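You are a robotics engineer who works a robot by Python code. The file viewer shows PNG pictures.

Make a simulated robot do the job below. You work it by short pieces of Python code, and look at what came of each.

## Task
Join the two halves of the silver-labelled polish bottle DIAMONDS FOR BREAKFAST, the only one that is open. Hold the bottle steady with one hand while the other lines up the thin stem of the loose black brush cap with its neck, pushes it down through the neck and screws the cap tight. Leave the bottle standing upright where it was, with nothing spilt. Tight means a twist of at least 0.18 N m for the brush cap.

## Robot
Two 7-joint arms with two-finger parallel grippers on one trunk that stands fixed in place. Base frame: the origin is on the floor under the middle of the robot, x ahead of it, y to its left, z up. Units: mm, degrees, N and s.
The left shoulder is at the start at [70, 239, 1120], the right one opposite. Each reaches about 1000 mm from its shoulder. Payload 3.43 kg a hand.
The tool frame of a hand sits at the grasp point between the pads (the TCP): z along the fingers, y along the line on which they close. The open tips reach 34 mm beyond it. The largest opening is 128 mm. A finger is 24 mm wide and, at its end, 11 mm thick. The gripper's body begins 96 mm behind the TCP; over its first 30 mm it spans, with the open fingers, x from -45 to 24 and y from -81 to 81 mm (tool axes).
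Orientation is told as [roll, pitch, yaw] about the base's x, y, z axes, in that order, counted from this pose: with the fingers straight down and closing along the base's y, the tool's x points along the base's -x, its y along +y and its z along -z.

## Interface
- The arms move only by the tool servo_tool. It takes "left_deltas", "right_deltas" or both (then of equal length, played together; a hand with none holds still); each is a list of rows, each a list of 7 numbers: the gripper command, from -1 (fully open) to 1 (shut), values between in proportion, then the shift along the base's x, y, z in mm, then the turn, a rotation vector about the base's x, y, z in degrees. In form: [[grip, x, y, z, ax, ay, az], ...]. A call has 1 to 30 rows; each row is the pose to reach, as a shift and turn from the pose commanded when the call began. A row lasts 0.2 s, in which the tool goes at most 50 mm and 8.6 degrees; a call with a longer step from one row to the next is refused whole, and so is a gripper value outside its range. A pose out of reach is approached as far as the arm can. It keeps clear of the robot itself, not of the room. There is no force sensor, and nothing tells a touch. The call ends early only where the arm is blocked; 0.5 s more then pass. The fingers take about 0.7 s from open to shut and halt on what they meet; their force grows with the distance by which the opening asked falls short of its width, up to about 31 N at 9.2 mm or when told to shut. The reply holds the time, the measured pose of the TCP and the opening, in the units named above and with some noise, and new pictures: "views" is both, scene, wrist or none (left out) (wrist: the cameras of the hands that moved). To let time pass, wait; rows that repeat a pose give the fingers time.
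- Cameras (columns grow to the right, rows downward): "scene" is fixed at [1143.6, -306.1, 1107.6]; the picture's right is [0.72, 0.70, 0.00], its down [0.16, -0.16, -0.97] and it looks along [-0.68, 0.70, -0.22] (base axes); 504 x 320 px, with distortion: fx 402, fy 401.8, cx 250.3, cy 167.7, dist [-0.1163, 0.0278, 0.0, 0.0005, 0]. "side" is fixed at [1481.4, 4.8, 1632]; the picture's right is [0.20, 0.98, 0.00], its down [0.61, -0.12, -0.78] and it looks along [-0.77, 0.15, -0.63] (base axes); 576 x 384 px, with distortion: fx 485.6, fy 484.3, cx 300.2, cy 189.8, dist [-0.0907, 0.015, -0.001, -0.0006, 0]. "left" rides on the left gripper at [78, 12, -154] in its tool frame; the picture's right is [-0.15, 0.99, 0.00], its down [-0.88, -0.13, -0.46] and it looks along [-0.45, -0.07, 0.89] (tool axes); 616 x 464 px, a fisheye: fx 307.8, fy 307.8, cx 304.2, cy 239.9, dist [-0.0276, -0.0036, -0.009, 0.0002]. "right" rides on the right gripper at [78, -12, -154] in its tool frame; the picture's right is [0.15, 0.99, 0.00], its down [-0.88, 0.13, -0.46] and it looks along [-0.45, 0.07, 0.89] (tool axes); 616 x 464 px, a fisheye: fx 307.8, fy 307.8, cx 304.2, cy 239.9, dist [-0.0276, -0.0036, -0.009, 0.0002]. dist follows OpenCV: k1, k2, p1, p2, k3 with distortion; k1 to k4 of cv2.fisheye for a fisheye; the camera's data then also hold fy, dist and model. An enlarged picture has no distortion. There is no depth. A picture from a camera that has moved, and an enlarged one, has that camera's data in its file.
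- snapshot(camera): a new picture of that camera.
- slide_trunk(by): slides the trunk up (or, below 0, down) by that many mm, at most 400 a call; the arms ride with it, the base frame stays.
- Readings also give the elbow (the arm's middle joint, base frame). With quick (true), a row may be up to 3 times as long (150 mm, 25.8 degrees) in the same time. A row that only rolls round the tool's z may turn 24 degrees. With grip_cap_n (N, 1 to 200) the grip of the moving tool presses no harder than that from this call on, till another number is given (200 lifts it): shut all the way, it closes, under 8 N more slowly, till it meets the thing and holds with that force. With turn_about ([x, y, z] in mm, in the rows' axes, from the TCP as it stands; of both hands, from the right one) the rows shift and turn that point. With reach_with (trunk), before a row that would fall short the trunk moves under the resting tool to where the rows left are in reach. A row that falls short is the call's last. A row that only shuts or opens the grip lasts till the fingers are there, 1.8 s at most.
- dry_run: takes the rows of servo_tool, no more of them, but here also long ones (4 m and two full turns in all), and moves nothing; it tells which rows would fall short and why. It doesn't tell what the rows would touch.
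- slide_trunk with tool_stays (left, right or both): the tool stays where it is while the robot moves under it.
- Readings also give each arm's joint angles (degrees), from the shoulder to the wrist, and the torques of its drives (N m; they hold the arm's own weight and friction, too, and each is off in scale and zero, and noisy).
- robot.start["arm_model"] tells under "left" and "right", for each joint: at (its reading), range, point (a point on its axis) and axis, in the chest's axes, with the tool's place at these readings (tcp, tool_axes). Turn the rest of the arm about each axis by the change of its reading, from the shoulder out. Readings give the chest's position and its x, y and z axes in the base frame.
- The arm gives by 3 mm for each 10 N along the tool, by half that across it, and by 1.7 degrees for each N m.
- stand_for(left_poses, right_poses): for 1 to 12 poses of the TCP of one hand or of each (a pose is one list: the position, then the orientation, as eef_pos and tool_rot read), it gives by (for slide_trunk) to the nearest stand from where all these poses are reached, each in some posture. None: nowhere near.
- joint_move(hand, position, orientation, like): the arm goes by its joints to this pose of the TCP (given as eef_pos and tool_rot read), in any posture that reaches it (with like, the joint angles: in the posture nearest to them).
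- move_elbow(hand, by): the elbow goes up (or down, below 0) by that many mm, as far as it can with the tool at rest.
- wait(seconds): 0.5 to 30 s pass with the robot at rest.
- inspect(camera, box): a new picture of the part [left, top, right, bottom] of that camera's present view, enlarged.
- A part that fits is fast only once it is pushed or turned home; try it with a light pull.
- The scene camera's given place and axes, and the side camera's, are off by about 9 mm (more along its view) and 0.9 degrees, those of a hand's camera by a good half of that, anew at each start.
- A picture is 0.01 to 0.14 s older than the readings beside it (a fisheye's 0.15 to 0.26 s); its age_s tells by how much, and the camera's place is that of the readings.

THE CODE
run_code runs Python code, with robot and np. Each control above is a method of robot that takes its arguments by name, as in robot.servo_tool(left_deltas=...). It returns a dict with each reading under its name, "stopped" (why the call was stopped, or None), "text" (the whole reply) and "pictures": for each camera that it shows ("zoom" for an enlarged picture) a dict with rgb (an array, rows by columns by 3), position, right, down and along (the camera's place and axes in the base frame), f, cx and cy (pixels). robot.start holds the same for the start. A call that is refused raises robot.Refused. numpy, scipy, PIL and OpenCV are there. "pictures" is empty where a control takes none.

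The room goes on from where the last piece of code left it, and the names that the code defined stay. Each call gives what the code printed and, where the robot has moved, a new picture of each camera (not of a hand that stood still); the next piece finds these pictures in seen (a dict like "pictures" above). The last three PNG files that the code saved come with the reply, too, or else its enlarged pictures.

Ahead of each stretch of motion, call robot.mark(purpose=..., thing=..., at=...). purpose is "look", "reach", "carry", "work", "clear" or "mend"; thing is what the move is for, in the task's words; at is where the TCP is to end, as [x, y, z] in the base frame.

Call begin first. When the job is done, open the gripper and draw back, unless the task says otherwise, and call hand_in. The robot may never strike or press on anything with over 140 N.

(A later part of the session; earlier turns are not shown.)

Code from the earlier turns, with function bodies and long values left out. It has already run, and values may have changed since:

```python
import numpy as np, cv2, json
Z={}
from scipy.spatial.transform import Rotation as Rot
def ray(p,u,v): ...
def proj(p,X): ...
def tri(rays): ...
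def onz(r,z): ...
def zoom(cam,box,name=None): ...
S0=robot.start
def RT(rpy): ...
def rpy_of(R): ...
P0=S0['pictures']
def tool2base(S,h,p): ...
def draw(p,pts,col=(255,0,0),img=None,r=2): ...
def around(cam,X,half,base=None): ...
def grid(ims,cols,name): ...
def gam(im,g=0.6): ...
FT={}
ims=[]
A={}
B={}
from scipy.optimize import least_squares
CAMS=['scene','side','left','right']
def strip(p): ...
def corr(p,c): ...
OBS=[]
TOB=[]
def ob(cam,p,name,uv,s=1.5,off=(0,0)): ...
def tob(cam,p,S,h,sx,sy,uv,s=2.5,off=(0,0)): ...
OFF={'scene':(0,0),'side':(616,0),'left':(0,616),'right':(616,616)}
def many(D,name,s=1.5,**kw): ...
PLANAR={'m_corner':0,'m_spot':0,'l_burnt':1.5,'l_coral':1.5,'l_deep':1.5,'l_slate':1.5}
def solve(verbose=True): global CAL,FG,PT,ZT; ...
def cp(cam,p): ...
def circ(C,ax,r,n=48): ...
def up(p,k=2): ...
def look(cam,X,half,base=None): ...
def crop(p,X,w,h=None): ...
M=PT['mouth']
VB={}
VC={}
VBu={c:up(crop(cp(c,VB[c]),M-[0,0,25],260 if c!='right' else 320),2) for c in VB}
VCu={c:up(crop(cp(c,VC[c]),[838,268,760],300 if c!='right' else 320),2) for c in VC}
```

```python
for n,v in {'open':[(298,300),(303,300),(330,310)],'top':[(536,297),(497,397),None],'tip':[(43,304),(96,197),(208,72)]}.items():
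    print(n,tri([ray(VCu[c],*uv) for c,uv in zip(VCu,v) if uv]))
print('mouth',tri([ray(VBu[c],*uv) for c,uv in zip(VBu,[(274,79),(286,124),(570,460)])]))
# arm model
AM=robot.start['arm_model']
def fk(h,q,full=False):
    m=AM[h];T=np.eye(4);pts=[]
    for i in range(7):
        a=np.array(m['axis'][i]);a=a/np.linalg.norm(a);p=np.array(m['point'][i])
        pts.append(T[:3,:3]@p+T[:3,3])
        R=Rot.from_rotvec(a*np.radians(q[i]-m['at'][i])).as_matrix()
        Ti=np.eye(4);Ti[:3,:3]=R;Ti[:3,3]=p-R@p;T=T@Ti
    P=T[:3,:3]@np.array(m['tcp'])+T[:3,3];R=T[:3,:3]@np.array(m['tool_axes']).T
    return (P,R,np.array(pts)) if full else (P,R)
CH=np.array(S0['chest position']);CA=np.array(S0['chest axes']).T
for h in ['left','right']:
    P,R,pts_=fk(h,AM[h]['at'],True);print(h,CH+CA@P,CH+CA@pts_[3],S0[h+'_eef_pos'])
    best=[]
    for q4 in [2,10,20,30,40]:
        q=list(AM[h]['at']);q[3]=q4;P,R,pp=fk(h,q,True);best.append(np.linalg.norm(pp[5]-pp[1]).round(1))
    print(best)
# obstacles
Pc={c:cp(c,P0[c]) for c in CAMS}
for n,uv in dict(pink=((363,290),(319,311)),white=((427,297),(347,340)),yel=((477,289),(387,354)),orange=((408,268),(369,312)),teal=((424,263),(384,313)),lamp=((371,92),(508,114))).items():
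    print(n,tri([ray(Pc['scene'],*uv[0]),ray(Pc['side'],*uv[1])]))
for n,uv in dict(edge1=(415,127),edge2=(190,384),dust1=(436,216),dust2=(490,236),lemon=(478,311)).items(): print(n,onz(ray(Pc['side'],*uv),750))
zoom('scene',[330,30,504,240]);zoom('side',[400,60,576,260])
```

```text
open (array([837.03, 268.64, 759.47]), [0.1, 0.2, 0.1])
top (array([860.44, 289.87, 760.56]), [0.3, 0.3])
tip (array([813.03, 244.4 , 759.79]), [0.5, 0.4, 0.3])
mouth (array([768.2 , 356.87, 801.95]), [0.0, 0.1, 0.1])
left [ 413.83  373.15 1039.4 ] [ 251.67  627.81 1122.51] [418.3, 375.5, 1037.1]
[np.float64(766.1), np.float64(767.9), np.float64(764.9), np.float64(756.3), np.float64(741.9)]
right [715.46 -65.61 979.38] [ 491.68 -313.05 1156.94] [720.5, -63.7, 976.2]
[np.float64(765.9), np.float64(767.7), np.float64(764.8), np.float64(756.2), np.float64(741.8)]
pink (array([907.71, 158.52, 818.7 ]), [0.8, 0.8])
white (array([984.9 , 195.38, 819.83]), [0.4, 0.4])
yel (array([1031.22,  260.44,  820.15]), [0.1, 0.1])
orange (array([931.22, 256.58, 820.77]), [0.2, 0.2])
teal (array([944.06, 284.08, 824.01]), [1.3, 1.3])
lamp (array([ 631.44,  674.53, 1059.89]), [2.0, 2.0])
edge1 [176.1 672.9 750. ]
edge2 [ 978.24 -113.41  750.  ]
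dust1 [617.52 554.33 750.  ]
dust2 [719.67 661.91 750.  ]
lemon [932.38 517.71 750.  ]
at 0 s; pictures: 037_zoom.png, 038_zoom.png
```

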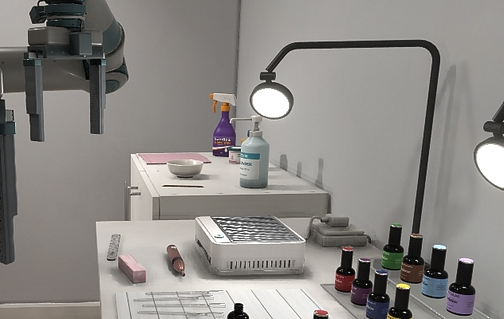

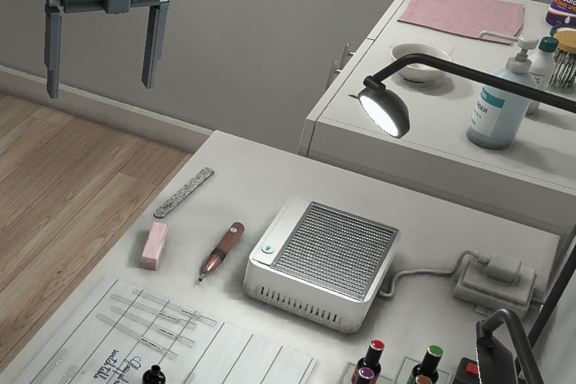

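```python
print('lamp2',tri([ray(Pc['scene'],503,150),ray(Pc['side'],560,245)]))
W=tool2base(S0,'right',[0,0,-170])
p=cp('side',look('side',W,52))
im=gam(p['rgb'])
for z,r in [(-236,0.5),(-181,40),(-160,40)]:
    im=draw(p,circ(tool2base(S0,'right',[0,0,z]),[0,0,1],r),img=im,r=1)
im=draw(p,[tool2base(S0,'right',[x,y,z]) for x in(-24,24) for y in(-67,67) for z in(-96,-150)],img=im,col=(0,255,0))
print(p['f']/((W-p['position'])@p['along']))
W2=tool2base(S0,'left',[0,0,-170])
p2=cp('scene',zoom('scene',[185,0,275,70]))
im2=gam(p2['rgb'])
for z,r in [(-236,0.5),(-181,40),(-160,40)]:
    im2=draw(p2,circ(tool2base(S0,'left',[0,0,z]),[0,0,1],r),img=im2,r=1)
im2=draw(p2,[tool2base(S0,'left',[x,y,z]) for x in(-24,24) for y in(-67,67) for z in(-96,-150)]+[tool2base(S0,'left',[78,12,-154])],img=im2,col=(0,255,0))
print(p2['f']/((W2-p2['position'])@p2['along']))
grid([cv2.resize(i,None,fx=1.6,fy=1.6) for i in (im,im2)],2,'w.png')
def Raz(az,tilt):
    # tool pointing to azimuth az, tilt below horizontal, camera (tool x) on top
    a,t=np.radians([az,tilt]);z=np.array([np.cos(a)*np.cos(t),np.sin(a)*np.cos(t),-np.sin(t)]);x=np.array([np.cos(a)*np.sin(t),np.sin(a)*np.sin(t),np.cos(t)])
    return np.array([x,np.cross(z,x),z]).T
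CAX=np.array([np.cos(np.radians(43.6)),np.sin(np.radians(43.6)),0])
COPEN=np.array([837.0,268.6,759.6])
def pickpose(side,s=19,depth=29.5):
    R=Rot.from_rotvec(CAX*np.radians(side)).as_matrix()@Raz(43.6,90)
    G=COPEN+CAX*s
    return G-R[:,2]*depth,R
for side in [0,-3,-4,-5,-6,-7,-8,-10,8]:
    P,R=pickpose(side)
    r=robot.stand_for(left_poses=[list(P)+list(rpy_of(R))])
    w=P-236*R[:,2]
    print(side,P,rpy_of(R),w,np.hypot(w[0]-70,w[1]-239).round(1),r['text'])
```

```text
lamp2 (array([964.97, 626.27, 958.96]), [6.3, 6.3])
2.007140332555453
1.8618231589823782
0 [850.76 281.7  789.1 ] [   0.     0.  -136.4] [ 850.76  281.7  1025.1 ] 781.9 by: None
-3 [849.69 282.82 789.06] [   3.     0.  -136.4] [ 841.18  291.77 1024.74] 773.0 by: None
-4 [849.34 283.19 789.03] [   4.     0.  -136.4] [ 837.99  295.11 1024.45] 770.0 by: None
-5 [848.99 283.56 788.99] [   5.     0.  -136.4] [ 834.8   298.46 1024.09] 767.1 by: None
-6 [848.63 283.94 788.94] [   6.     0.  -136.4] [ 831.62  301.8  1023.65] 764.2 by: None
-7 [848.28 284.31 788.88] [   7.     0.  -136.4] [ 828.45  305.13 1023.12] 761.3 by: None
-8 [847.93 284.68 788.81] [   8.     0.  -136.4] [ 825.28  308.46 1022.52] 758.5 by: None
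-10 [847.23 285.41 788.65] [  10.     0.  -136.4] [ 818.97  315.09 1021.07] 752.8 by: None
8 [853.59 278.73 788.81] [  -8.     0.  -136.4] [ 876.24  254.94 1022.52] 806.4 by: None
at 0 s; pictures: scene, side, w.png
```

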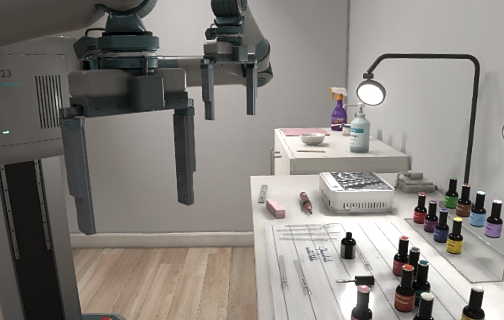

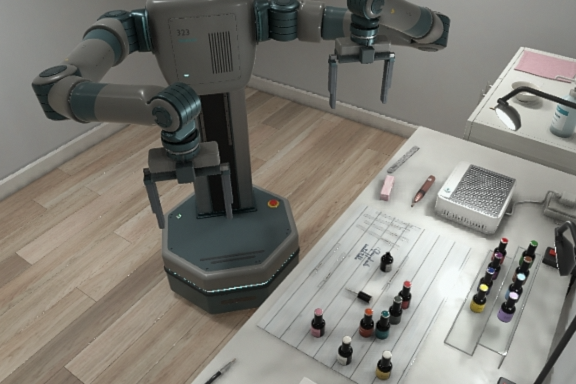

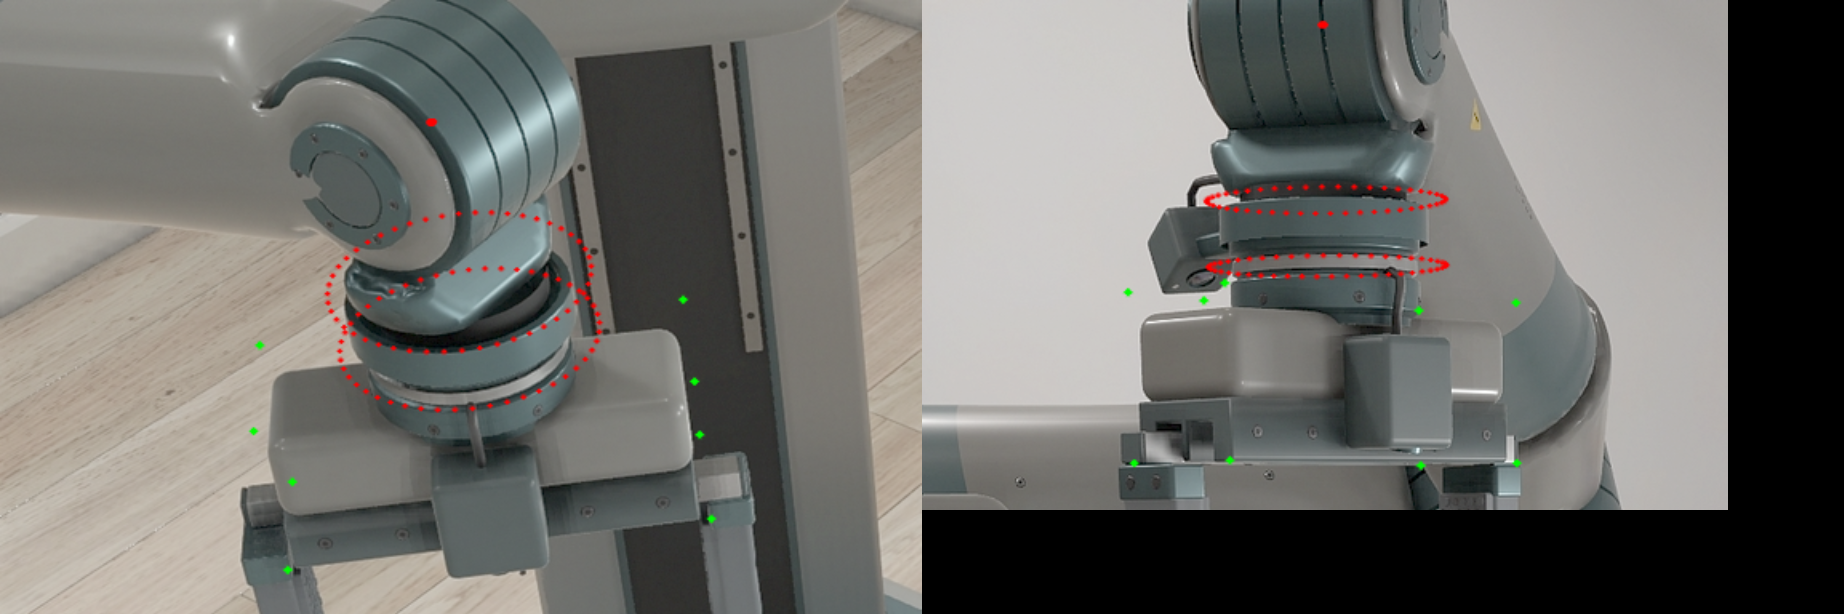

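```python
def pickpose(side,along=0,s=19,depth=29.5):
    R=Rot.from_rotvec(CAX*np.radians(side)).as_matrix()@Raz(43.6,90-along)
    G=COPEN+CAX*s
    return G-R[:,2]*depth,R
for side,al in [(-12,0),(-14,0),(-16,0),(-20,0),(-25,0),(0,6),(0,8),(0,10),(0,12),(0,15),(0,20)]:
    P,R=pickpose(side,al)
    r=robot.stand_for(left_poses=[list(P)+list(rpy_of(R))])
    w=P-236*R[:,2]
    print(side,al,np.hypot(w[0]-70,w[1]-239).round(1),r['text'])
def delta(S,h,P,R,g):
    return [g]+list(np.array(P)-S[h+'_eef_pos'])+list(np.degrees(Rot.from_matrix(R@RT(S[h+'_tool_rot']).T).as_rotvec()))
for side in [-6,-10,-14]:
    P,R=pickpose(side)
    r=robot.dry_run(left_deltas=[delta(S0,'left',P+[0,0,60],R,0),delta(S0,'left',P,R,0)])
    print(side,r['text']);print(r.keys())
```

```text
-12 0 747.3 by: None
-14 0 741.8 by: None
-16 0 736.5 by: None
-20 0 726.3 by: -100.0
-25 0 714.2 by: -100.0
0 6 761.0 by: None
0 8 754.2 by: None
0 10 747.5 by: None
0 12 740.8 by: None
0 15 731.0 by: None
0 20 715.3 by: -100.0
-6 left hand would fall short: row 2 (row 2: the arm is stretched; short by 10.0 mm and 0.0 degrees; another posture of the arm reaches the last pose; with reach_with the robot looks for a place from which the rows are in reach)
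dict_keys(['stopped', 'text', 'left hand would fall short', 'pictures'])
-10 every row is in reach
dict_keys(['stopped', 'text', 'every row is in reach', 'pictures'])
-14 every row is in reach
dict_keys(['stopped', 'text', 'every row is in reach', 'pictures'])
at 0 s; pictures: scene, side
```

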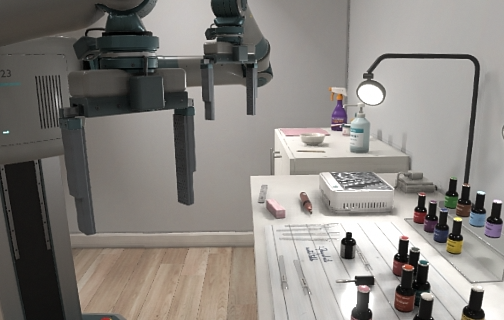

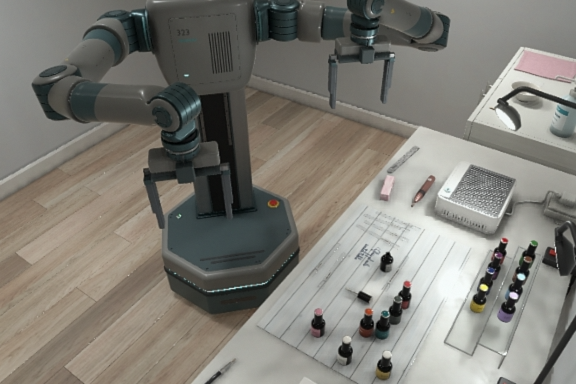

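```python
from scipy.spatial.transform import Slerp
def G(w): return float(np.clip(1-2*w/128,-1,1))
def rv(Ra,Rb): return np.degrees(Rot.from_matrix(Rb@Ra.T).as_rotvec())
def prof(n,ramp=3):
    v=np.array([min(1,(i+1)/(ramp+1),(n-i)/(ramp+1)) for i in range(n)],float);return np.cumsum(v)/v.sum()
def bez(ps,t):
    ps=[np.array(p,float) for p in ps]
    while len(ps)>1: ps=[a*(1-t)+b*t for a,b in zip(ps,ps[1:])]
    return ps[0]
def rint(Ra,Rb,t): return Rot.from_rotvec(np.radians(rv(Ra,Rb))*t).as_matrix()@Ra
def seg(ps,Ra,Rb,n,ramp=3,rend=1.0):
    return [(bez(ps,t),rint(Ra,Rb,min(1,t/rend))) for t in prof(n,ramp)]
def rows(start,poses,g):
    gs=g if isinstance(g,(list,tuple)) else [g]*len(poses)
    return [[float(gg)]+[float(x) for x in P-start[0]]+[float(x) for x in rv(start[1],R)] for (P,R),gg in zip(poses,gs)]
def steps(start,poses):
    a=[start]+list(poses);return max(np.linalg.norm(p[0]-q[0]) for p,q in zip(a,a[1:])).round(1),max(np.linalg.norm(rv(p[1],q[1])) for p,q in zip(a,a[1:])).round(1)
def boxes(w):
    h=w/2
    return [((-12,12),(h,h+11),(-96,34)),((-12,12),(-h-11,-h),(-96,34)),((-12,12),(h,h+17),(-96,-8)),((-12,12),(-h-17,-h),(-96,-8)),
      ((-22,24),(-max(66,h+17),max(66,h+17)),(-148,-96)),((-45,-20),(-18,18),(-140,-100)),((-37,37),(-37,37),(-200,-148)),((-48,48),(-48,48),(-275,-200)),((40,98),(-30,30),(-190,-146))]
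def cloud(P,R,w,st=8):
    out=[]
    for b in boxes(w):
        ax=[np.linspace(lo,hi,max(2,int((hi-lo)/st)+1)) for lo,hi in b];g=np.stack(np.meshgrid(*ax),-1).reshape(-1,3);out.append(g)
    return np.vstack(out)@R.T+P
def dist_hand(pts,P,R,w):
    q=(pts-P)@R;d=1e9
    for b in boxes(w):
        lo=np.array([x[0] for x in b]);hi=np.array([x[1] for x in b]);d=min(d,np.linalg.norm(np.maximum(0,np.maximum(lo-q,q-hi)),axis=1).min())
    return d
BOT=np.array([768.2,356.9,750.8])
CYL={'open':(BOT[:2],15.5,802),'red':((879,359),16,824),'grey':((913,325),16,824),'orange':((931,257),16,824),'teal':((944,284),16,824),'pink':((908,158),16,824),'blk1':((520,440),18,773),'blk2':((480,468),18,773),'blk3':((445,490),18,773),'drill':((555,520),15,772),'dust':((640,600),55,810)}
def room(pts):
    o={}
    for n,(c,r,zt) in CYL.items():
        o[n]=np.hypot(np.maximum(0,np.linalg.norm(pts[:,:2]-c,axis=1)-r),np.maximum(0,pts[:,2]-zt)).min()
    off=np.maximum(0,603-(pts[:,0]*.70+pts[:,1]*.714));o['table']=np.where(off>0,np.hypot(off,np.maximum(0,pts[:,2]-750.8)),pts[:,2]-750.8).min()
    o['lamp']=np.linalg.norm(pts-[631,675,1060],axis=1).min()-60
    return o
def check(L,Rr,wl,wr):
    res={}
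    for i,(l,r) in enumerate(zip(L,Rr)):
        cl=cloud(*l,wl);cr=cloud(*r,wr)
        vals={'hands':dist_hand(cl,*r,wr)};vals.update({'L_'+k:v for k,v in room(cl).items()});vals.update({'R_'+k:v for k,v in room(cr).items()})
        for k,v in vals.items():
            if k not in res or v<res[k][0]: res[k]=(round(float(v),1),i)
    return {k:v for k,v in res.items() if v[0]<45}
def ik_path(h,q,poses,ch):
    q=np.array(q,float);out=[]
    for P,R in poses:
        Pc_=CA.T@(P-ch);Rc=CA.T@R
        for it in range(12):
            p,r=fk(h,q);e=np.r_[(Pc_-p)/5,rv(r,Rc)]
            if np.abs(e).max()<.02: break
            J=np.zeros((6,7))
            for j in range(7):
                q2=q.copy();q2[j]+=.1;p2,r2=fk(h,q2);J[:,j]=np.r_[(p2-p)/5,rv(r,r2)]/.1
            dq=J.T@np.linalg.solve(J@J.T+.003*np.eye(6),e);q+=dq*min(1,10/np.abs(dq).max())
        out.append(q.copy())
    return np.array(out)
DZ=np.array([0,0,-100.])
L0=(np.array(S0['left_eef_pos'])+DZ,RT(S0['left_tool_rot']));R0=(np.array(S0['right_eef_pos'])+DZ,RT(S0['right_tool_rot']))
Pp,Rp=pickpose(-9.5,0,s=18,depth=30.2)
Lpre=Pp-Rp[:,2]*55
L1=seg([L0[0],[640,330,935],Lpre-Rp[:,2]*60,Lpre],L0[1],Rp,21)
Rh=Raz(72,20);Ph=BOT+[0,0,21]-Rh[:,2]*21
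Rpre=Ph-Rh[:,2]*70
R1=seg([R0[0],[705,130,870],Rpre],R0[1],Rh,21)
print(steps(L0,L1),steps(R0,R1),check(L1,R1,27,60))
L2=seg([Lpre,Pp],Rp,Rp,4,1)
print(check(L2,[R1[-1]]*4,27,60))
Ri=Raz(3,0);Pi=np.array([BOT[0],BOT[1],802+10+35+18])-Ri[:,2]*30
L3=seg([Pp,Pp-Rp[:,2]*30],Rp,Rp,2,1)+seg([Pp-Rp[:,2]*30,Pp-Rp[:,2]*120,Pi+[20,-10,30],Pi],Rp,Ri,16)
R3=[R1[-1]]*8+seg([Rpre,Ph],Rh,Rh,10)
print(steps((Pp,Rp),L3),check(L3,R3,17,60))
L4=seg([Pi,Pi-[0,0,55]],Ri,Ri,4,1)
print(check(L4,[R3[-1]]*4,17,31))
print(robot.dry_run(left_deltas=rows(L0,L1+L2,G(27)),right_deltas=rows(R0,R1+seg([Rpre,Ph],Rh,Rh,4,1),G(60)))['text'])
al=L1[2::3]+L2[1::2]+L3[1::2]+L4[1::2];ar=R1[2::3]+[R1[-1]]*2+R3[1::2]+[R3[-1]]*2
print(robot.dry_run(left_deltas=rows(L0,al,G(27)),right_deltas=rows(R0,ar,G(60)))['text'])
print(ik_path('left',AM['left']['at'],L1+L2+L3+L4,CH+DZ)[2::3].round())
print(ik_path('right',AM['right']['at'],R1+R3[8:],CH+DZ)[::3].round())
```

```text
(np.float64(36.3), np.float64(7.6)) (np.float64(21.0), np.float64(6.8)) {'hands': (27.2, 20), 'R_open': (42.3, 20), 'R_table': (29.2, 20)}
{'hands': (23.5, 3), 'L_orange': (41.0, 3), 'L_table': (1.0, 3), 'R_open': (42.3, 0), 'R_table': (29.2, 0)}
(np.float64(15.8), np.float64(7.2)) {'hands': (26.6, 0), 'L_red': (37.9, 5), 'L_table': (16.6, 0), 'R_open': (14.5, 14), 'R_table': (5.3, 17)}
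{'hands': (0.0, 3), 'L_open': (0.0, 3), 'L_blk1': (30.1, 3), 'L_table': (11.2, 3), 'R_open': (0.0, 0), 'R_table': (5.3, 3)}
every row is in reach
every row is in reach
[[  84.   62.  -55.  120.  102. -117.   48.]
 [  84.   52.  -57.  104.   90. -116.   17.]
 [  85.   43.  -60.   87.   82. -112.  -16.]
 [  87.   35.  -64.   70.   77. -106.  -48.]
 [  89.   28.  -66.   53.   76. -100.  -80.]
 [  89.   22.  -68.   38.   76.  -95. -110.]
 [  89.   20.  -68.   35.   77.  -93. -123.]
 [  86.   19.  -68.   33.   76.  -89. -125.]
 [  87.   20.  -68.   34.   76.  -91. -124.]
 [  86.   28.  -69.   55.   72.  -88. -116.]
 [  84.   40.  -72.   84.   58.  -81. -106.]
 [  80.   50.  -75.  104.   37.  -73. -100.]
 [  72.   57.  -78.  115.    8.  -65.  -92.]
 [  62.   60.  -78.  116.  -19.  -58.  -84.]
 [  59.   60.  -79.  113.  -26.  -57.  -80.]]
[[  94.   13.  -82.   65.  -89.  100. -127.]
 [  92.    9.  -78.   58.  -84.   98. -117.]
 [  88.    6.  -73.   53.  -79.   92. -103.]
 [  84.    5.  -69.   54.  -76.   82.  -88.]
 [  78.    4.  -67.   57.  -77.   68.  -72.]
 [  72.    3.  -66.   61.  -81.   51.  -55.]
 [  68.    0.  -68.   63.  -88.   35.  -37.]
 [  67.   -1.  -69.   62.  -92.   30.  -31.]
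 [  67.   -5.  -68.   56.  -89.   30.  -36.]
 [  66.  -11.  -65.   46.  -86.   31.  -44.]
 [  66.  -14.  -63.   40.  -83.   32.  -50.]]
at 0 s; pictures: scene, side
```

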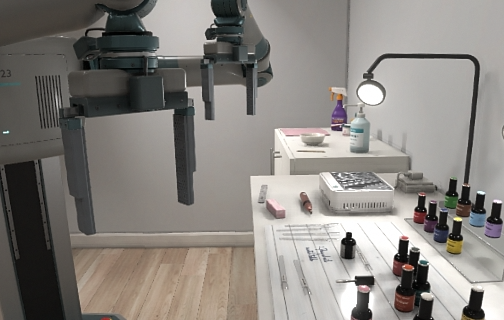

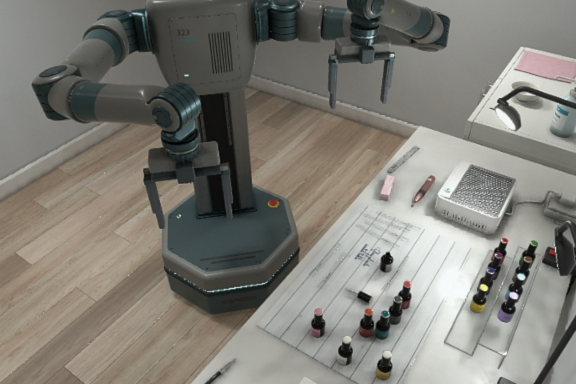

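```python
Pp,Rp=pickpose(-10,0,s=21,depth=30.2)
Lpre=Pp-Rp[:,2]*45
Rh=Raz(72,18);Ph=BOT+[0,0,19.5]-Rh[:,2]*22
Rpre=Ph-Rh[:,2]*85
Ri=Raz(3,0);Pi=np.array([BOT[0],BOT[1],793+21])-Ri[:,2]*30
print('seat',check([(Pi,Ri)],[(Ph,Rh)],17,31),check([(Pi,Ri)],[(Ph,Rh)],28,31))
print('pick',check([(Pp,Rp)],[(Rpre,Rh)],27,54))
def show(r):
    print('t',r['clock'],'stopped',r['stopped'])
    for h in ['left','right']:
        if h+'_eef_pos' in r: print(h,r[h+'_eef_pos'],r[h+'_tool_rot'],'w',r[h+'_width'],'q',r[h+'_joint angles'],'tq',r[h+'_joint torques'],'elb',r[h+'_elbow'])
    print('chest',r.get('chest position'))
robot.mark(purpose='reach',thing='black brush cap (left hand) and polish bottle DIAMONDS FOR BREAKFAST (right hand)',at=[float(x) for x in Pp])
S=robot.slide_trunk(by=-100);show(S)
CMD={h:(np.array(S[h+'_eef_pos']),RT(S[h+'_tool_rot'])) for h in ['left','right']}
L1=seg([CMD['left'][0],[640,330,935],Lpre-Rp[:,2]*60,Lpre],CMD['left'][1],Rp,20)
R1=seg([CMD['right'][0],[705,130,865],Rpre],CMD['right'][1],Rh,20)
print(steps(CMD['left'],L1),steps(CMD['right'],R1),check(L1,R1,27,54))
d=robot.dry_run(left_deltas=rows(CMD['left'],L1+[(Pp,Rp)],G(27)),right_deltas=rows(CMD['right'],R1+[R1[-1]],G(54)));print(d['text'])
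def go(L=None,Rr=None,gl=None,gr=None,**kw):
    global S
    a={}
    if L: a['left_deltas']=rows(CMD['left'],L,gl)
    if Rr: a['right_deltas']=rows(CMD['right'],Rr,gr)
    S=robot.servo_tool(**a,**kw)
    if L: CMD['left']=L[-1]
    if Rr: CMD['right']=Rr[-1]
    show(S)
    for h in ['left','right']:
        if h+'_eef_pos' in S: print(h,'err',np.array(S[h+'_eef_pos'])-CMD[h][0],rv(CMD[h][1],RT(S[h+'_tool_rot'])))
    if S['stopped']: print(S['text'])
    return S
if 'every row' in d['text']:
    go(L1,R1,G(27),G(54))
```

```text
seat {'hands': (5.8, 0), 'L_open': (0.0, 0), 'L_blk1': (30.1, 0), 'L_table': (15.2, 0), 'R_open': (0.0, 0), 'R_table': (4.4, 0)} {'hands': (4.1, 0), 'L_open': (0.0, 0), 'L_blk1': (30.1, 0), 'L_table': (15.2, 0), 'R_open': (0.0, 0), 'R_table': (4.4, 0)}
pick {'hands': (38.5, 0), 'L_red': (43.8, 0), 'L_grey': (44.9, 0), 'L_orange': (39.5, 0), 'L_table': (0.8, 0), 'R_table': (30.6, 0)}
t 1.9 stopped None
left [418.3, 375.4, 935.5] [-0.2, 0.2, 0.1] w 128.0 q [85.5, 68.6, -54.5, 128.1, 109.1, -115.2, 63.4] tq [12.99, 0.63, 7.82, -1.81, -0.02, -0.01, -0.1] elb [251.3, 626.7, 1019.9]
right [719.0, -64.3, 877.0] [-0.1, 0.1, 0.0] w 128.2 q [94.8, 14.1, -82.3, 67.2, -89.2, 99.9, -126.6] tq [23.48, -1.85, 9.73, 0.19, -0.04, -0.02, -0.07] elb [494.1, -315.8, 1058.4]
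chest [3.8, 1.9, 1017.1]
(np.float64(38.4), np.float64(8.0)) (np.float64(22.1), np.float64(7.2)) {'hands': (40.2, 19), 'L_red': (43.8, 19), 'L_grey': (42.4, 16), 'R_table': (30.6, 19)}
every row is in reach
t 7.2 stopped None
left [841.8, 292.2, 834.4] [10.1, -0.2, -136.5] w 27.1 q [90.2, 22.8, -77.2, 38.4, 85.2, -89.3, -121.3] tq [31.48, -1.73, 6.62, 1.24, 0.25, 0.14, -0.14] elb [478.8, 377.1, 1029.6]
right [735.4, 260.0, 802.2] [-0.2, 72.0, -108.2] w 53.8 q [65.4, 2.6, -69.2, 68.1, -93.3, 28.1, -28.4] tq [22.8, -4.73, 9.75, 6.05, 0.33, -0.59, -0.08] elb [465.9, -226.1, 852.2]
chest [5.4, 1.3, 1021.9]
left err [-1.4  -0.34  0.74] [-0.21  0.08 -0.1 ]
right err [-1.35 -0.12 -1.16] [ 0.02  0.06 -0.01]
at 7 s; pictures: scene, right, left, side
```

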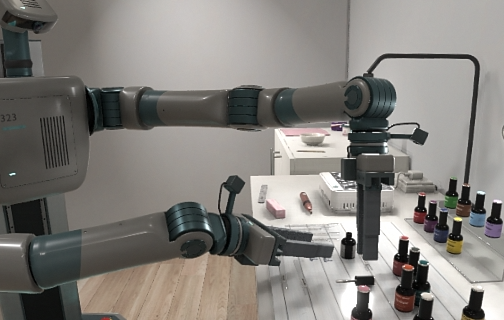

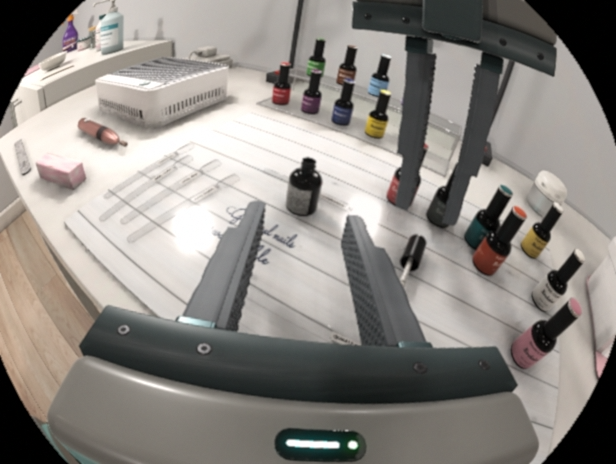

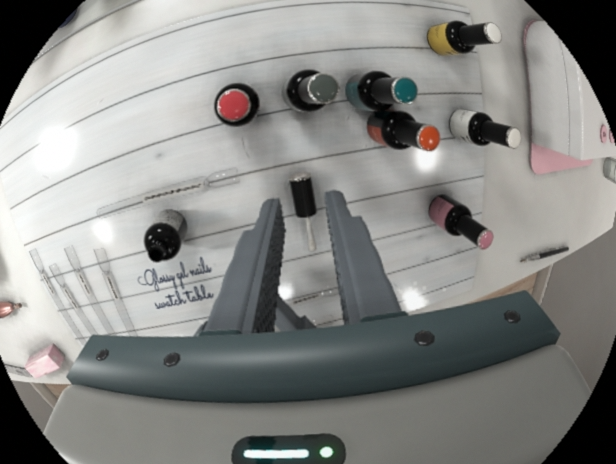

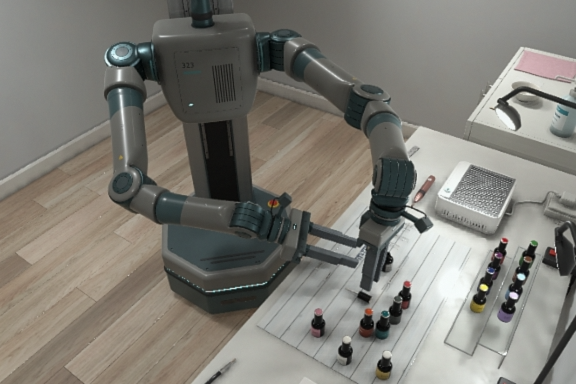

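```python
def snap():
    out={};SS=None
    for c in CAMS:
        r=robot.snapshot(camera=c);out[c]=r['pictures'][c];SS=r
    return out,SS
P1,r=snap();print(r.keys(),r['text'][:300])
S1={k:v for k,v in S.items() if k!='pictures'}
def tips(S,h): return [tool2base(S,h,[sx*FG[0],sy*(S[h+'_width']/2+FG[1]),FG[2]]) for sx in(-1,1) for sy in(-1,1)]
CTOP=np.array([860.4,289.9,760.]);CTIP=np.array([813.0,244.4,759.7]);MOUTH=np.array([768.2,356.9,801.9])
D={}
D['scene']=look('scene',[845,282,783],30,P1);D['side']=look('side',[845,282,783],32,P1);D['left']=look('left',[840,272,765],48,P1);D['right']=look('right',[845,282,783],55,P1)
ims=[]
for c in CAMS:
    p=cp(c,D[c]);im=draw(p,tips(S1,'left')+[CTIP],img=gam(p['rgb']),r=1.5)
    im=draw(p,list(circ(COPEN,CAX,8.75,16))+list(circ(CTOP,CAX,8.75,16)),img=im,col=(0,255,0),r=1);ims.append(im)
    print(c,[proj(p,X).round(1).tolist() for X in tips(S1,'left')+[CTIP,COPEN]],p['f']/((COPEN-p['position'])@p['along']))
grid(ims,2,'d.png')
E={}
E['scene']=look('scene',[760,335,780],36,P1);E['side']=look('side',[760,335,780],32,P1);E['left']=look('left',[768,357,780],48,P1);E['right']=look('right',[768,357,770],60,P1)
ims=[]
for c in CAMS:
    p=cp(c,E[c]);im=draw(p,tips(S1,'right'),img=gam(p['rgb']),r=1.5)
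    im=draw(p,list(circ(MOUTH,[0,0,1],6,16))+list(circ(BOT+[0,0,2],[0,0,1],15.4,24)),img=im,col=(0,255,0),r=1);ims.append(im)
    print(c,[proj(p,X).round(1).tolist() for X in tips(S1,'right')+[MOUTH]],p['f']/((MOUTH-p['position'])@p['along']))
grid(ims,2,'e.png')
```

```text
dict_keys(['stopped', 'text', 'taken', 'pictures']) taken
scene [[220.2, 92.9], [242.5, 117.1], [288.4, 92.7], [313.6, 116.9], [105.9, 230.4], [206.8, 228.6]] 2.972794940213944
side [[299.3, 126.5], [264.1, 165.5], [354.3, 154.2], [319.9, 194.1], [165.9, 182.2], [244.2, 220.8]] 2.6203302056106605
left [[161.9, 436.8], [427.5, 403.1], [123.2, 231.4], [403.1, 193.9], [345.0, 559.6], [303.9, 330.9]] 7.868960182680172
right [[198.3, 220.0], [381.8, 271.5], [235.7, 155.1], [408.8, 200.1], [165.1, 601.7], [217.3, 468.3]] 5.75947161458858
scene [[121.9, 154.8], [198.9, 202.9], [136.0, 106.1], [214.2, 151.2], [293.1, 101.1]] 2.2033453262457665
side [[161.9, 128.5], [158.8, 229.6], [183.9, 91.6], [181.5, 192.5], [352.2, 158.6]] 2.545335424147998
left [[577.7, 705.2], [833.5, 513.4], [524.2, 780.3], [805.2, 570.7], [300.3, 379.2]] 7.817690878380066
right [[95.1, 532.2], [474.4, 583.5], [110.3, 378.8], [508.5, 435.6], [333.6, 166.7]] 5.9202626076679215
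at 7 s; pictures: d.png, e.png
```

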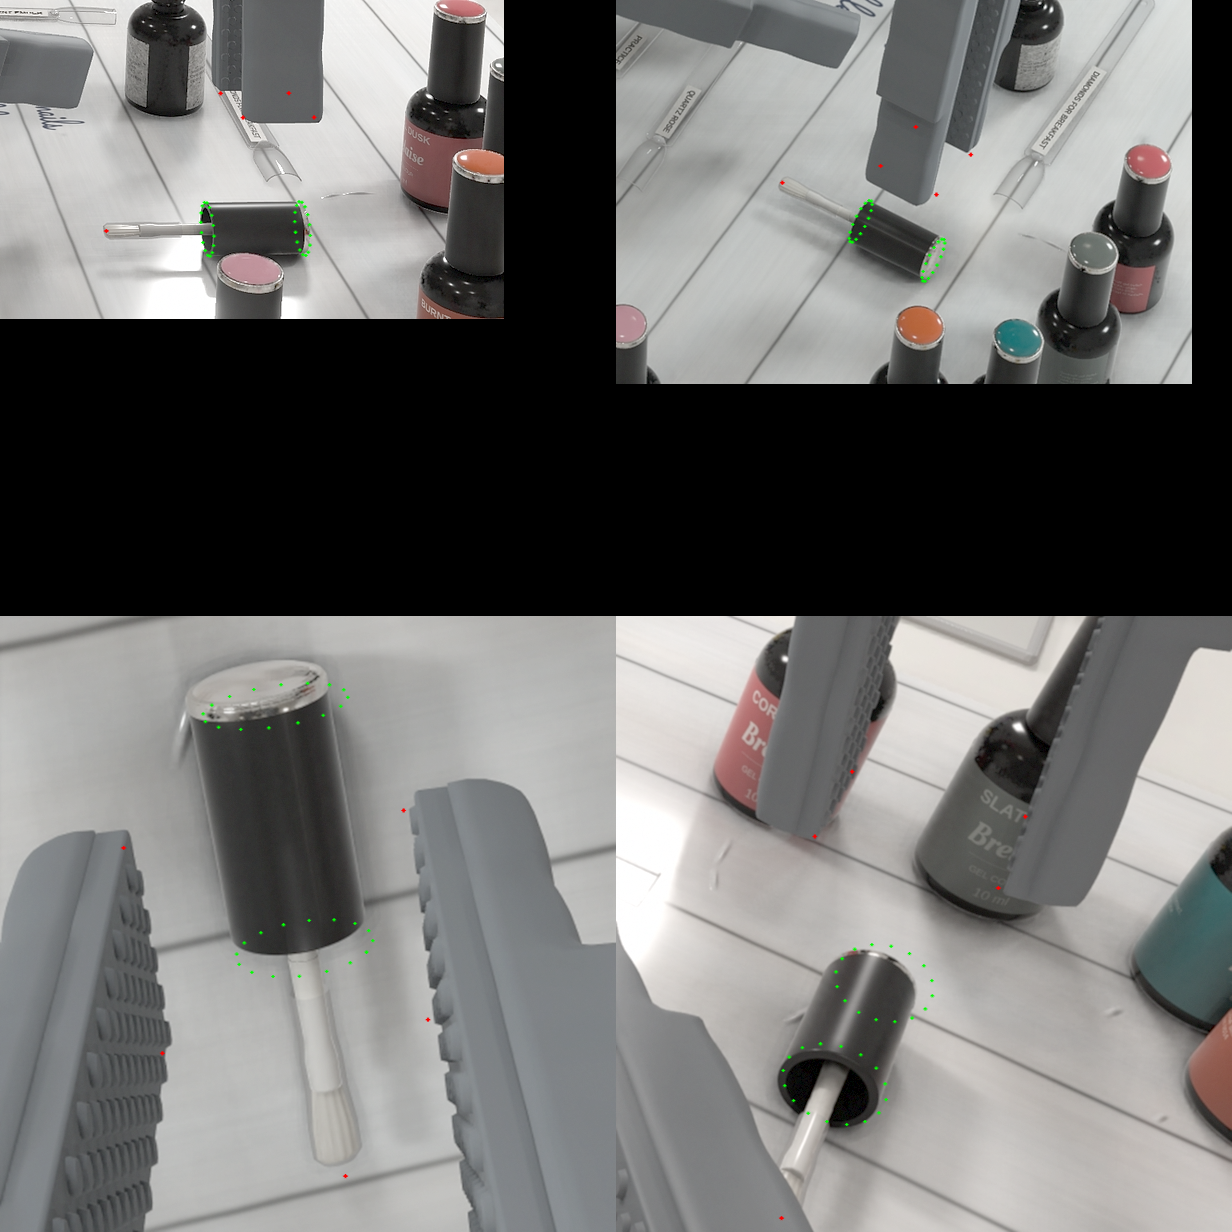

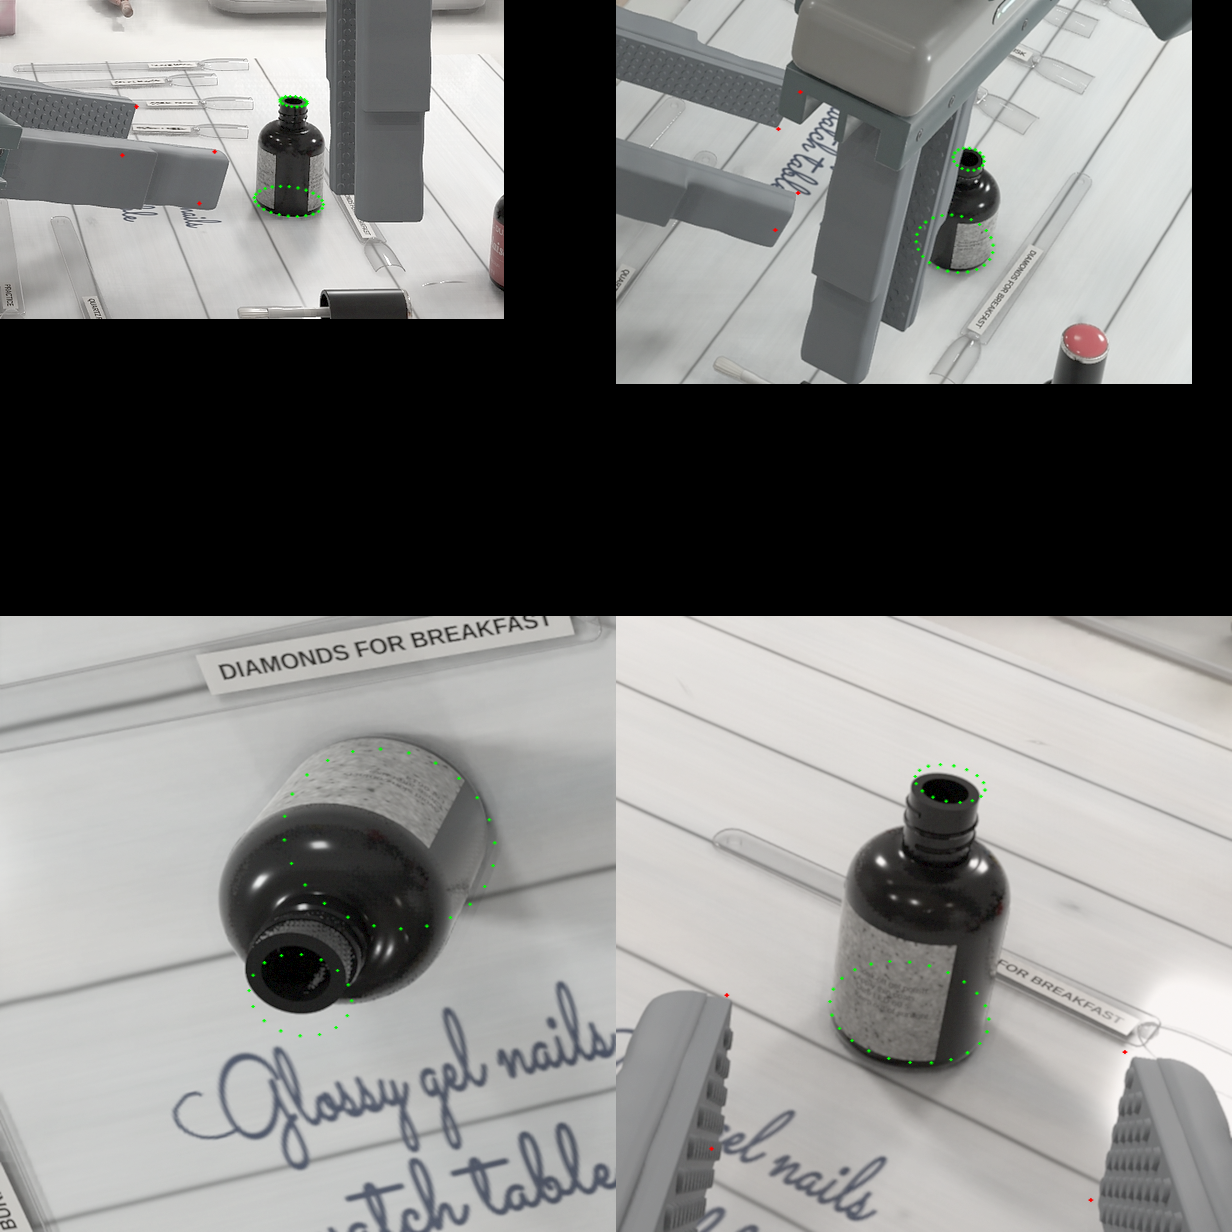

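```python
def camtool(h):
    # nominal camera pose in tool frame from start
    p=P0[h];R=RT(S0[h+'_tool_rot']);return R.T@(p['position']-S0[h+'_eef_pos']),R.T@np.array([p['right'],p['down'],p['along']]).T
for h in ['left','right']:
    print(h,camtool(h))
    for p in [S['pictures'].get(h),P1[h],D[h],E[h],robot.snapshot(camera=h)['pictures'][h],robot.snapshot(camera=h)['pictures'][h]]:
        if p is None: continue
        R=RT(S1[h+'_tool_rot']);print(R.T@(p['position']-S1[h+'_eef_pos']),rv(camtool(h)[1],R.T@np.array([p['right'],p['down'],p['along']]).T))
    for s in(-1,1):
        p=FT[h,h,s];R=RT(S0[h+'_tool_rot']);print('FT',R.T@(p['position']-S0[h+'_eef_pos']),rv(camtool(h)[1],R.T@np.array([p['right'],p['down'],p['along']]).T))
```

```text
left (array([  76.52,   10.77, -153.15]), array([[-0.15, -0.88, -0.45],
       [ 0.99, -0.13, -0.07],
       [-0.  , -0.46,  0.89]]))
[  78.01   11.95 -153.05] [ 0.03  0.08 -0.02]
[  78.01   11.95 -153.05] [ 0.03  0.08 -0.02]
[  78.01   11.95 -153.05] [ 0.03  0.08 -0.02]
[  78.01   11.95 -153.05] [ 0.03  0.08 -0.02]
[  78.01   11.95 -153.05] [ 0.03  0.08 -0.02]
FT [  76.52   10.77 -153.15] [0. 0. 0.]
FT [  76.52   10.77 -153.15] [0. 0. 0.]
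right (array([  78.28,  -10.63, -152.75]), array([[ 0.14, -0.88, -0.45],
       [ 0.99,  0.13,  0.07],
       [ 0.  , -0.46,  0.89]]))
[  77.46   -9.99 -153.47] [-0.02  0.11 -0.21]
[  77.46   -9.99 -153.47] [-0.02  0.11 -0.21]
[  77.46   -9.99 -153.47] [-0.02  0.11 -0.21]
[  77.46   -9.99 -153.47] [-0.02  0.11 -0.21]
[  77.46   -9.99 -153.47] [-0.02  0.11 -0.21]
FT [  78.28  -10.63 -152.75] [ 0.  0. -0.]
FT [  78.28  -10.63 -152.75] [ 0.  0. -0.]
at 7 s; pictures: none, as the robot has not moved
```

```python
def orth(M): U,_,Vt=np.linalg.svd(M);return U@Vt
def axes(p): return orth(np.array([p['right'],p['down'],p['along']],float).T)
MT={'left':np.array([77.8,11.5,-153.6]),'right':np.array([77.8,-11.5,-153.6])}
MR={h:orth(sum(RT(s[h+'_tool_rot']).T@axes(p[h]) for s,p in[(S0,P0),(S1,P1)])) for h in MT}
EP={}
def epoch(e,S,Pn):
    EP[e]={}
    for h in MT:
        if h+'_eef_pos' not in S: continue
        Ra=RT(S[h+'_tool_rot']);Rb=axes(Pn[h])@MR[h].T;R=orth(Ra+Rb)
        Pa=np.array(S[h+'_eef_pos']);Pb=Pn[h]['position']-R@MT[h]
        EP[e][h]=((Pa+Pb)/2,R,S[h+'_width'])
epoch(0,S0,P0);epoch(1,S1,P1)
O2=[(0,cam,p,n,uv,s) for cam,p,n,uv,s in OBS if not(n=='tip' or (n=='pinkA' and cam=='right'))]
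T2=[(0,cam,p,h,sg,uv,s) for cam,p,S_,h,sg,uv,s in TOB]
def ob2(e,cam,p,n,uv,s=1.5,off=(0,0)): O2.append((e,cam,strip(p),n,np.array(uv,float)-off,s))
def many2(e,D,n,s=1.5,**kw):
    for cam,uv in kw.items(): ob2(e,cam,D[cam],n,uv,s*(1 if cam in('scene','side') else 1.5),OFF[cam])
def tob2(e,cam,p,h,sx,sy,uv,s=2.0,off=None): T2.append((e,cam,strip(p),h,(sx,sy),np.array(uv,float)-(OFF[cam] if off is None else off),s))
def unc(cam,pu,raw):
    q=strip(pu)
    for k in['position','right','down','along']: q[k]=raw[k]
    return q
for c,uv in zip(VBu,[(274,79),(286,124),(570,460)]): ob2(0,c,unc(c,VBu[c],VB[c]),'mouth',uv,2.5)
for c,uv in zip(VCu,[(298,300),(303,300),(330,310)]): ob2(0,c,unc(c,VCu[c],VC[c]),'open',uv,4)
for c,uv in zip(VCu,[(536,297),(497,397)]): ob2(0,c,unc(c,VCu[c],VC[c]),'top',uv,5)
for c,uv in zip(VCu,[(43,304),(96,197),(208,72)]): ob2(0,c,unc(c,VCu[c],VC[c]),'tip',uv,5)
many2(1,D,'open',2,left=(298,929),right=(828,1088))
many2(1,D,'top',2.5,left=(257,686))
many2(1,D,'tip',2.5,left=(337,1158))
many2(1,E,'mouth',1.2,left=(296,974),right=(945,792),scene=(293,101),side=(968,158))
tob2(1,'left',D['left'],'left',1,-1,(128,830),4);tob2(1,'left',D['left'],'left',1,1,(416,790),4)
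tob2(1,'right',E['right'],'right',1,-1,(729,999),4);tob2(1,'right',E['right'],'right',1,1,(1133,1058),4)
tob2(1,'right',D['right'],'left',-1,-1,(817,838),4);tob2(1,'right',D['right'],'left',-1,1,(1004,893),4)
tob2(1,'scene',D['scene'],'left',-1,-1,(221,90),2);tob2(1,'side',D['side'],'left',1,-1,(969,153),2)
tob2(1,'scene',E['scene'],'right',1,-1,(137,104),2);tob2(1,'side',E['side'],'right',-1,-1,(777,128),2)
PLANAR={'m_corner':0,'m_spot':0,'l_burnt':1.5,'l_coral':1.5,'l_deep':1.5,'l_slate':1.5,'open':8.9,'top':8.9}
def campose(cam,p,C,T):
    q=dict(p)
    if cam in MT:
        P,R=T;q['position']=P+R@MT[cam];q['right'],q['down'],q['along']=(R@MR[cam]).T
    return corr(q,C)
def solve2(verbose=True):
    global CAL,PT,ZT,FG,TP
    names=sorted({o[3] for o in O2});keys=[(e,h) for e in EP for h in EP[e]];nk=len(keys)
    X0=[PT[n] if n in PT else tri([ray(cp(o[1],o[2]),*o[4]) for o in O2 if o[3]==n])[0] for n in names]
    x0=np.r_[np.ravel([CAL[c] for c in CAMS]),FG,ZT,np.zeros(6*nk),np.ravel(X0)]
    def unpack(x):
        C={c:x[6*i:6*i+6] for i,c in enumerate(CAMS)};dk=x[28:28+6*nk].reshape(-1,6)
        T={k:(EP[k[0]][k[1]][0]+d[:3],Rot.from_rotvec(np.radians(d[3:])).as_matrix()@EP[k[0]][k[1]][1]) for k,d in zip(keys,dk)}
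        return C,dk,T,dict(zip(names,x[28+6*nk:].reshape(-1,3)))
    def res(x,det=False):
        C,dk,T,P=unpack(x);hw,dy,tz,zt=x[24:28];r=[];d=[];cache={}
        def cam_(e,cam,p):
            if (e,cam) not in cache:
                q=campose(cam,p,C[cam],T.get((e,cam)));cache[e,cam]={k:q[k] for k in['position','right','down','along']}
            return {**p,**cache[e,cam]}
        for c in CAMS: r+=list(C[c]/([4.5,4.5,7,.52,.52,.52] if c in('scene','side') else [2.7,2.7,4,.3,.3,.3]))
        r+=[(hw-11.3)/0.7,(dy-.5)/0.6,(tz-34)/0.5]+list((dk/[.45,.45,.45,.08,.08,.08]).ravel())
        for e,cam,p,n,uv,s in O2:
            er=proj(cam_(e,cam,p),P[n])-uv;r+=list(er/s);d.append((e,cam,n,er,s))
        for e,cam,p,h,(sx,sy),uv,s in T2:
            X=T[e,h][0]+T[e,h][1]@[sx*hw,sy*(EP[e][h][2]/2+dy),tz]
            er=proj(cam_(e,cam,p),X)-uv;r+=list(er/s);d.append((e,cam,(h,sx,sy),er,s))
        for n,dz in PLANAR.items():
            if n in P: r.append((P[n][2]-zt-dz)/0.6)
        return d if det else np.array(r)
    s=least_squares(res,x0,loss='soft_l1',f_scale=2,max_nfev=15)
    x=s.x;CAL,dk,TP,PT=unpack(x);ZT=x[27];FG=x[24:27]
    sd=np.sqrt(np.diag(np.linalg.inv(s.jac.T@s.jac)))
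    if verbose:
        print('cost',s.cost,'n',len(s.fun),'finger',FG,'zt',ZT,sd[27])
        for c in CAMS: print(c,CAL[c])
        for k,d in zip(keys,dk): print(k,TP[k][0],d)
        for i,n in enumerate(names): print(n,PT[n],sd[28+6*nk+3*i:31+6*nk+3*i])
        for d in res(x,True):
            if np.abs(d[3]).max()>1.8*d[4]: print('  big',d)
solve2()
print(CMD['left'][0],CMD['right'][0])
```

```text
cost 29.3118042722704 n 251 finger [11.66  0.9  34.07] zt 749.1622965085915 0.6145089510629039
scene [ 3.08 -6.93  3.5  -0.66 -0.17  0.81]
side [-2.1   9.82 -5.63 -0.42  0.18  0.15]
left [-1.63  2.44  5.67  0.11  0.36 -0.47]
right [-0.36 -3.75 -5.52  0.26  0.05 -0.11]
(0, 'left') [ 418.96  375.34 1036.74] [-0.01  0.2  -0.15  0.    0.01  0.05]
(0, 'right') [720.15 -63.37 975.61] [-0.15 -0.06 -0.18 -0.    0.01  0.01]
(1, 'left') [842.21 291.94 834.47] [ 0.13 -0.16  0.31 -0.    0.    0.02]
(1, 'right') [736.14 259.81 802.06] [-0.03  0.02  0.01  0.01  0.01 -0.01]
burr [570.25 504.82 756.97] [0.81 0.94 1.07]
greytop [912.83 326.4  820.66] [0.75 1.   0.96]
l_burnt [678.01 386.54 750.58] [0.66 0.78 0.72]
l_coral [663.67 416.86 750.71] [0.65 0.78 0.72]
l_deep [633.09 428.59 750.68] [0.65 0.77 0.72]
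l_slate [633.39 461.5  750.83] [0.8  1.03 0.79]
m_corner [527.01 371.7  749.06] [0.61 0.72 0.71]
m_spot [710.91 283.52 749.23] [0.92 0.89 0.76]
mouth [767.76 358.   800.32] [0.37 0.43 0.49]
open [836.82 269.48 757.99] [0.41 0.42 0.55]
pinkA [520.19 428.36 769.65] [0.95 0.97 1.37]
pinkB [531.07 447.86 770.46] [0.87 0.95 1.16]
redtop [879.19 360.06 821.37] [0.75 1.02 0.97]
tip [812.79 245.39 758.19] [0.47 0.48 0.66]
top [859.54 291.78 758.01] [0.52 0.54 0.69]
  big (0, 'side', 'l_burnt', array([-2.8 , -0.57]), 1.5)
[843.2  292.54 833.66] [736.75 260.12 803.36]
at 7 s; pictures: none, as the robot has not moved
```

```python
az=np.degrees(np.arctan2(*(PT['top']-PT['tip'])[[1,0]]));print(az)
CAX=np.array([np.cos(np.radians(az)),np.sin(np.radians(az)),0]);COPEN=PT['open'].copy()
Rp=Rot.from_rotvec(CAX*np.radians(-10)).as_matrix()@Raz(az,90)
Pp=COPEN+CAX*20.5-Rp[:,2]*30.0
BIAS={h:TP[1,h][0]-CMD[h][0] for h in MT};print(BIAS,Pp)
Pc_=Pp-BIAS['left']*0.8
L2=seg([CMD['left'][0],Pc_-Rp[:,2]*25,Pc_],CMD['left'][1],Rp,5,2,rend=.6)
L2+=[L2[-1]]
gs=[G(27)]*5+[1]
d=robot.dry_run(left_deltas=rows(CMD['left'],L2,gs));print(d['text'])
if 'every row' in d['text']:
    robot.mark(purpose='reach',thing='black brush cap',at=[float(x) for x in Pp])
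    go(L2[:-1],None,G(27))
    P2,_=snap();S2=dict(S)
    D2={'scene':look('scene',[845,282,765],24,P2),'side':look('side',[845,282,765],26,P2),'left':look('left',[848,280,760],48,P2),'right':look('right',[845,282,765],45,P2)}
    grid([gam(D2[c]['rgb']) for c in CAMS],2,'d.png')
```

```text
44.780878094758215
{'left': array([-1.  , -0.6 ,  0.81]), 'right': array([-0.61, -0.31, -1.31])} [847.7  287.62 787.53]
every row is in reach
t 8.7 stopped None
left [847.6, 286.0, 787.8] [10.2, -0.4, -135.4] w 27.1 q [86.7, 21.4, -76.6, 36.3, 83.8, -85.9, -121.4] tq [32.15, -0.76, 6.51, 2.15, 0.15, 0.24, -0.09] elb [477.8, 367.6, 1003.9]
right [735.5, 259.7, 802.5] [-0.2, 72.0, -108.2] w 53.8 q [65.4, 2.6, -69.2, 68.2, -93.3, 28.1, -28.4] tq [22.63, -4.14, 10.38, 5.26, 0.39, -0.47, -0.01] elb [465.9, -226.1, 852.2]
chest [5.5, 1.2, 1021.9]
left err [-0.9  -2.1   0.92] [-0.42  0.14 -0.18]
right err [-1.25 -0.42 -0.86] [ 0.02  0.06 -0.01]
at 9 s; pictures: scene, left, side, d.png
```

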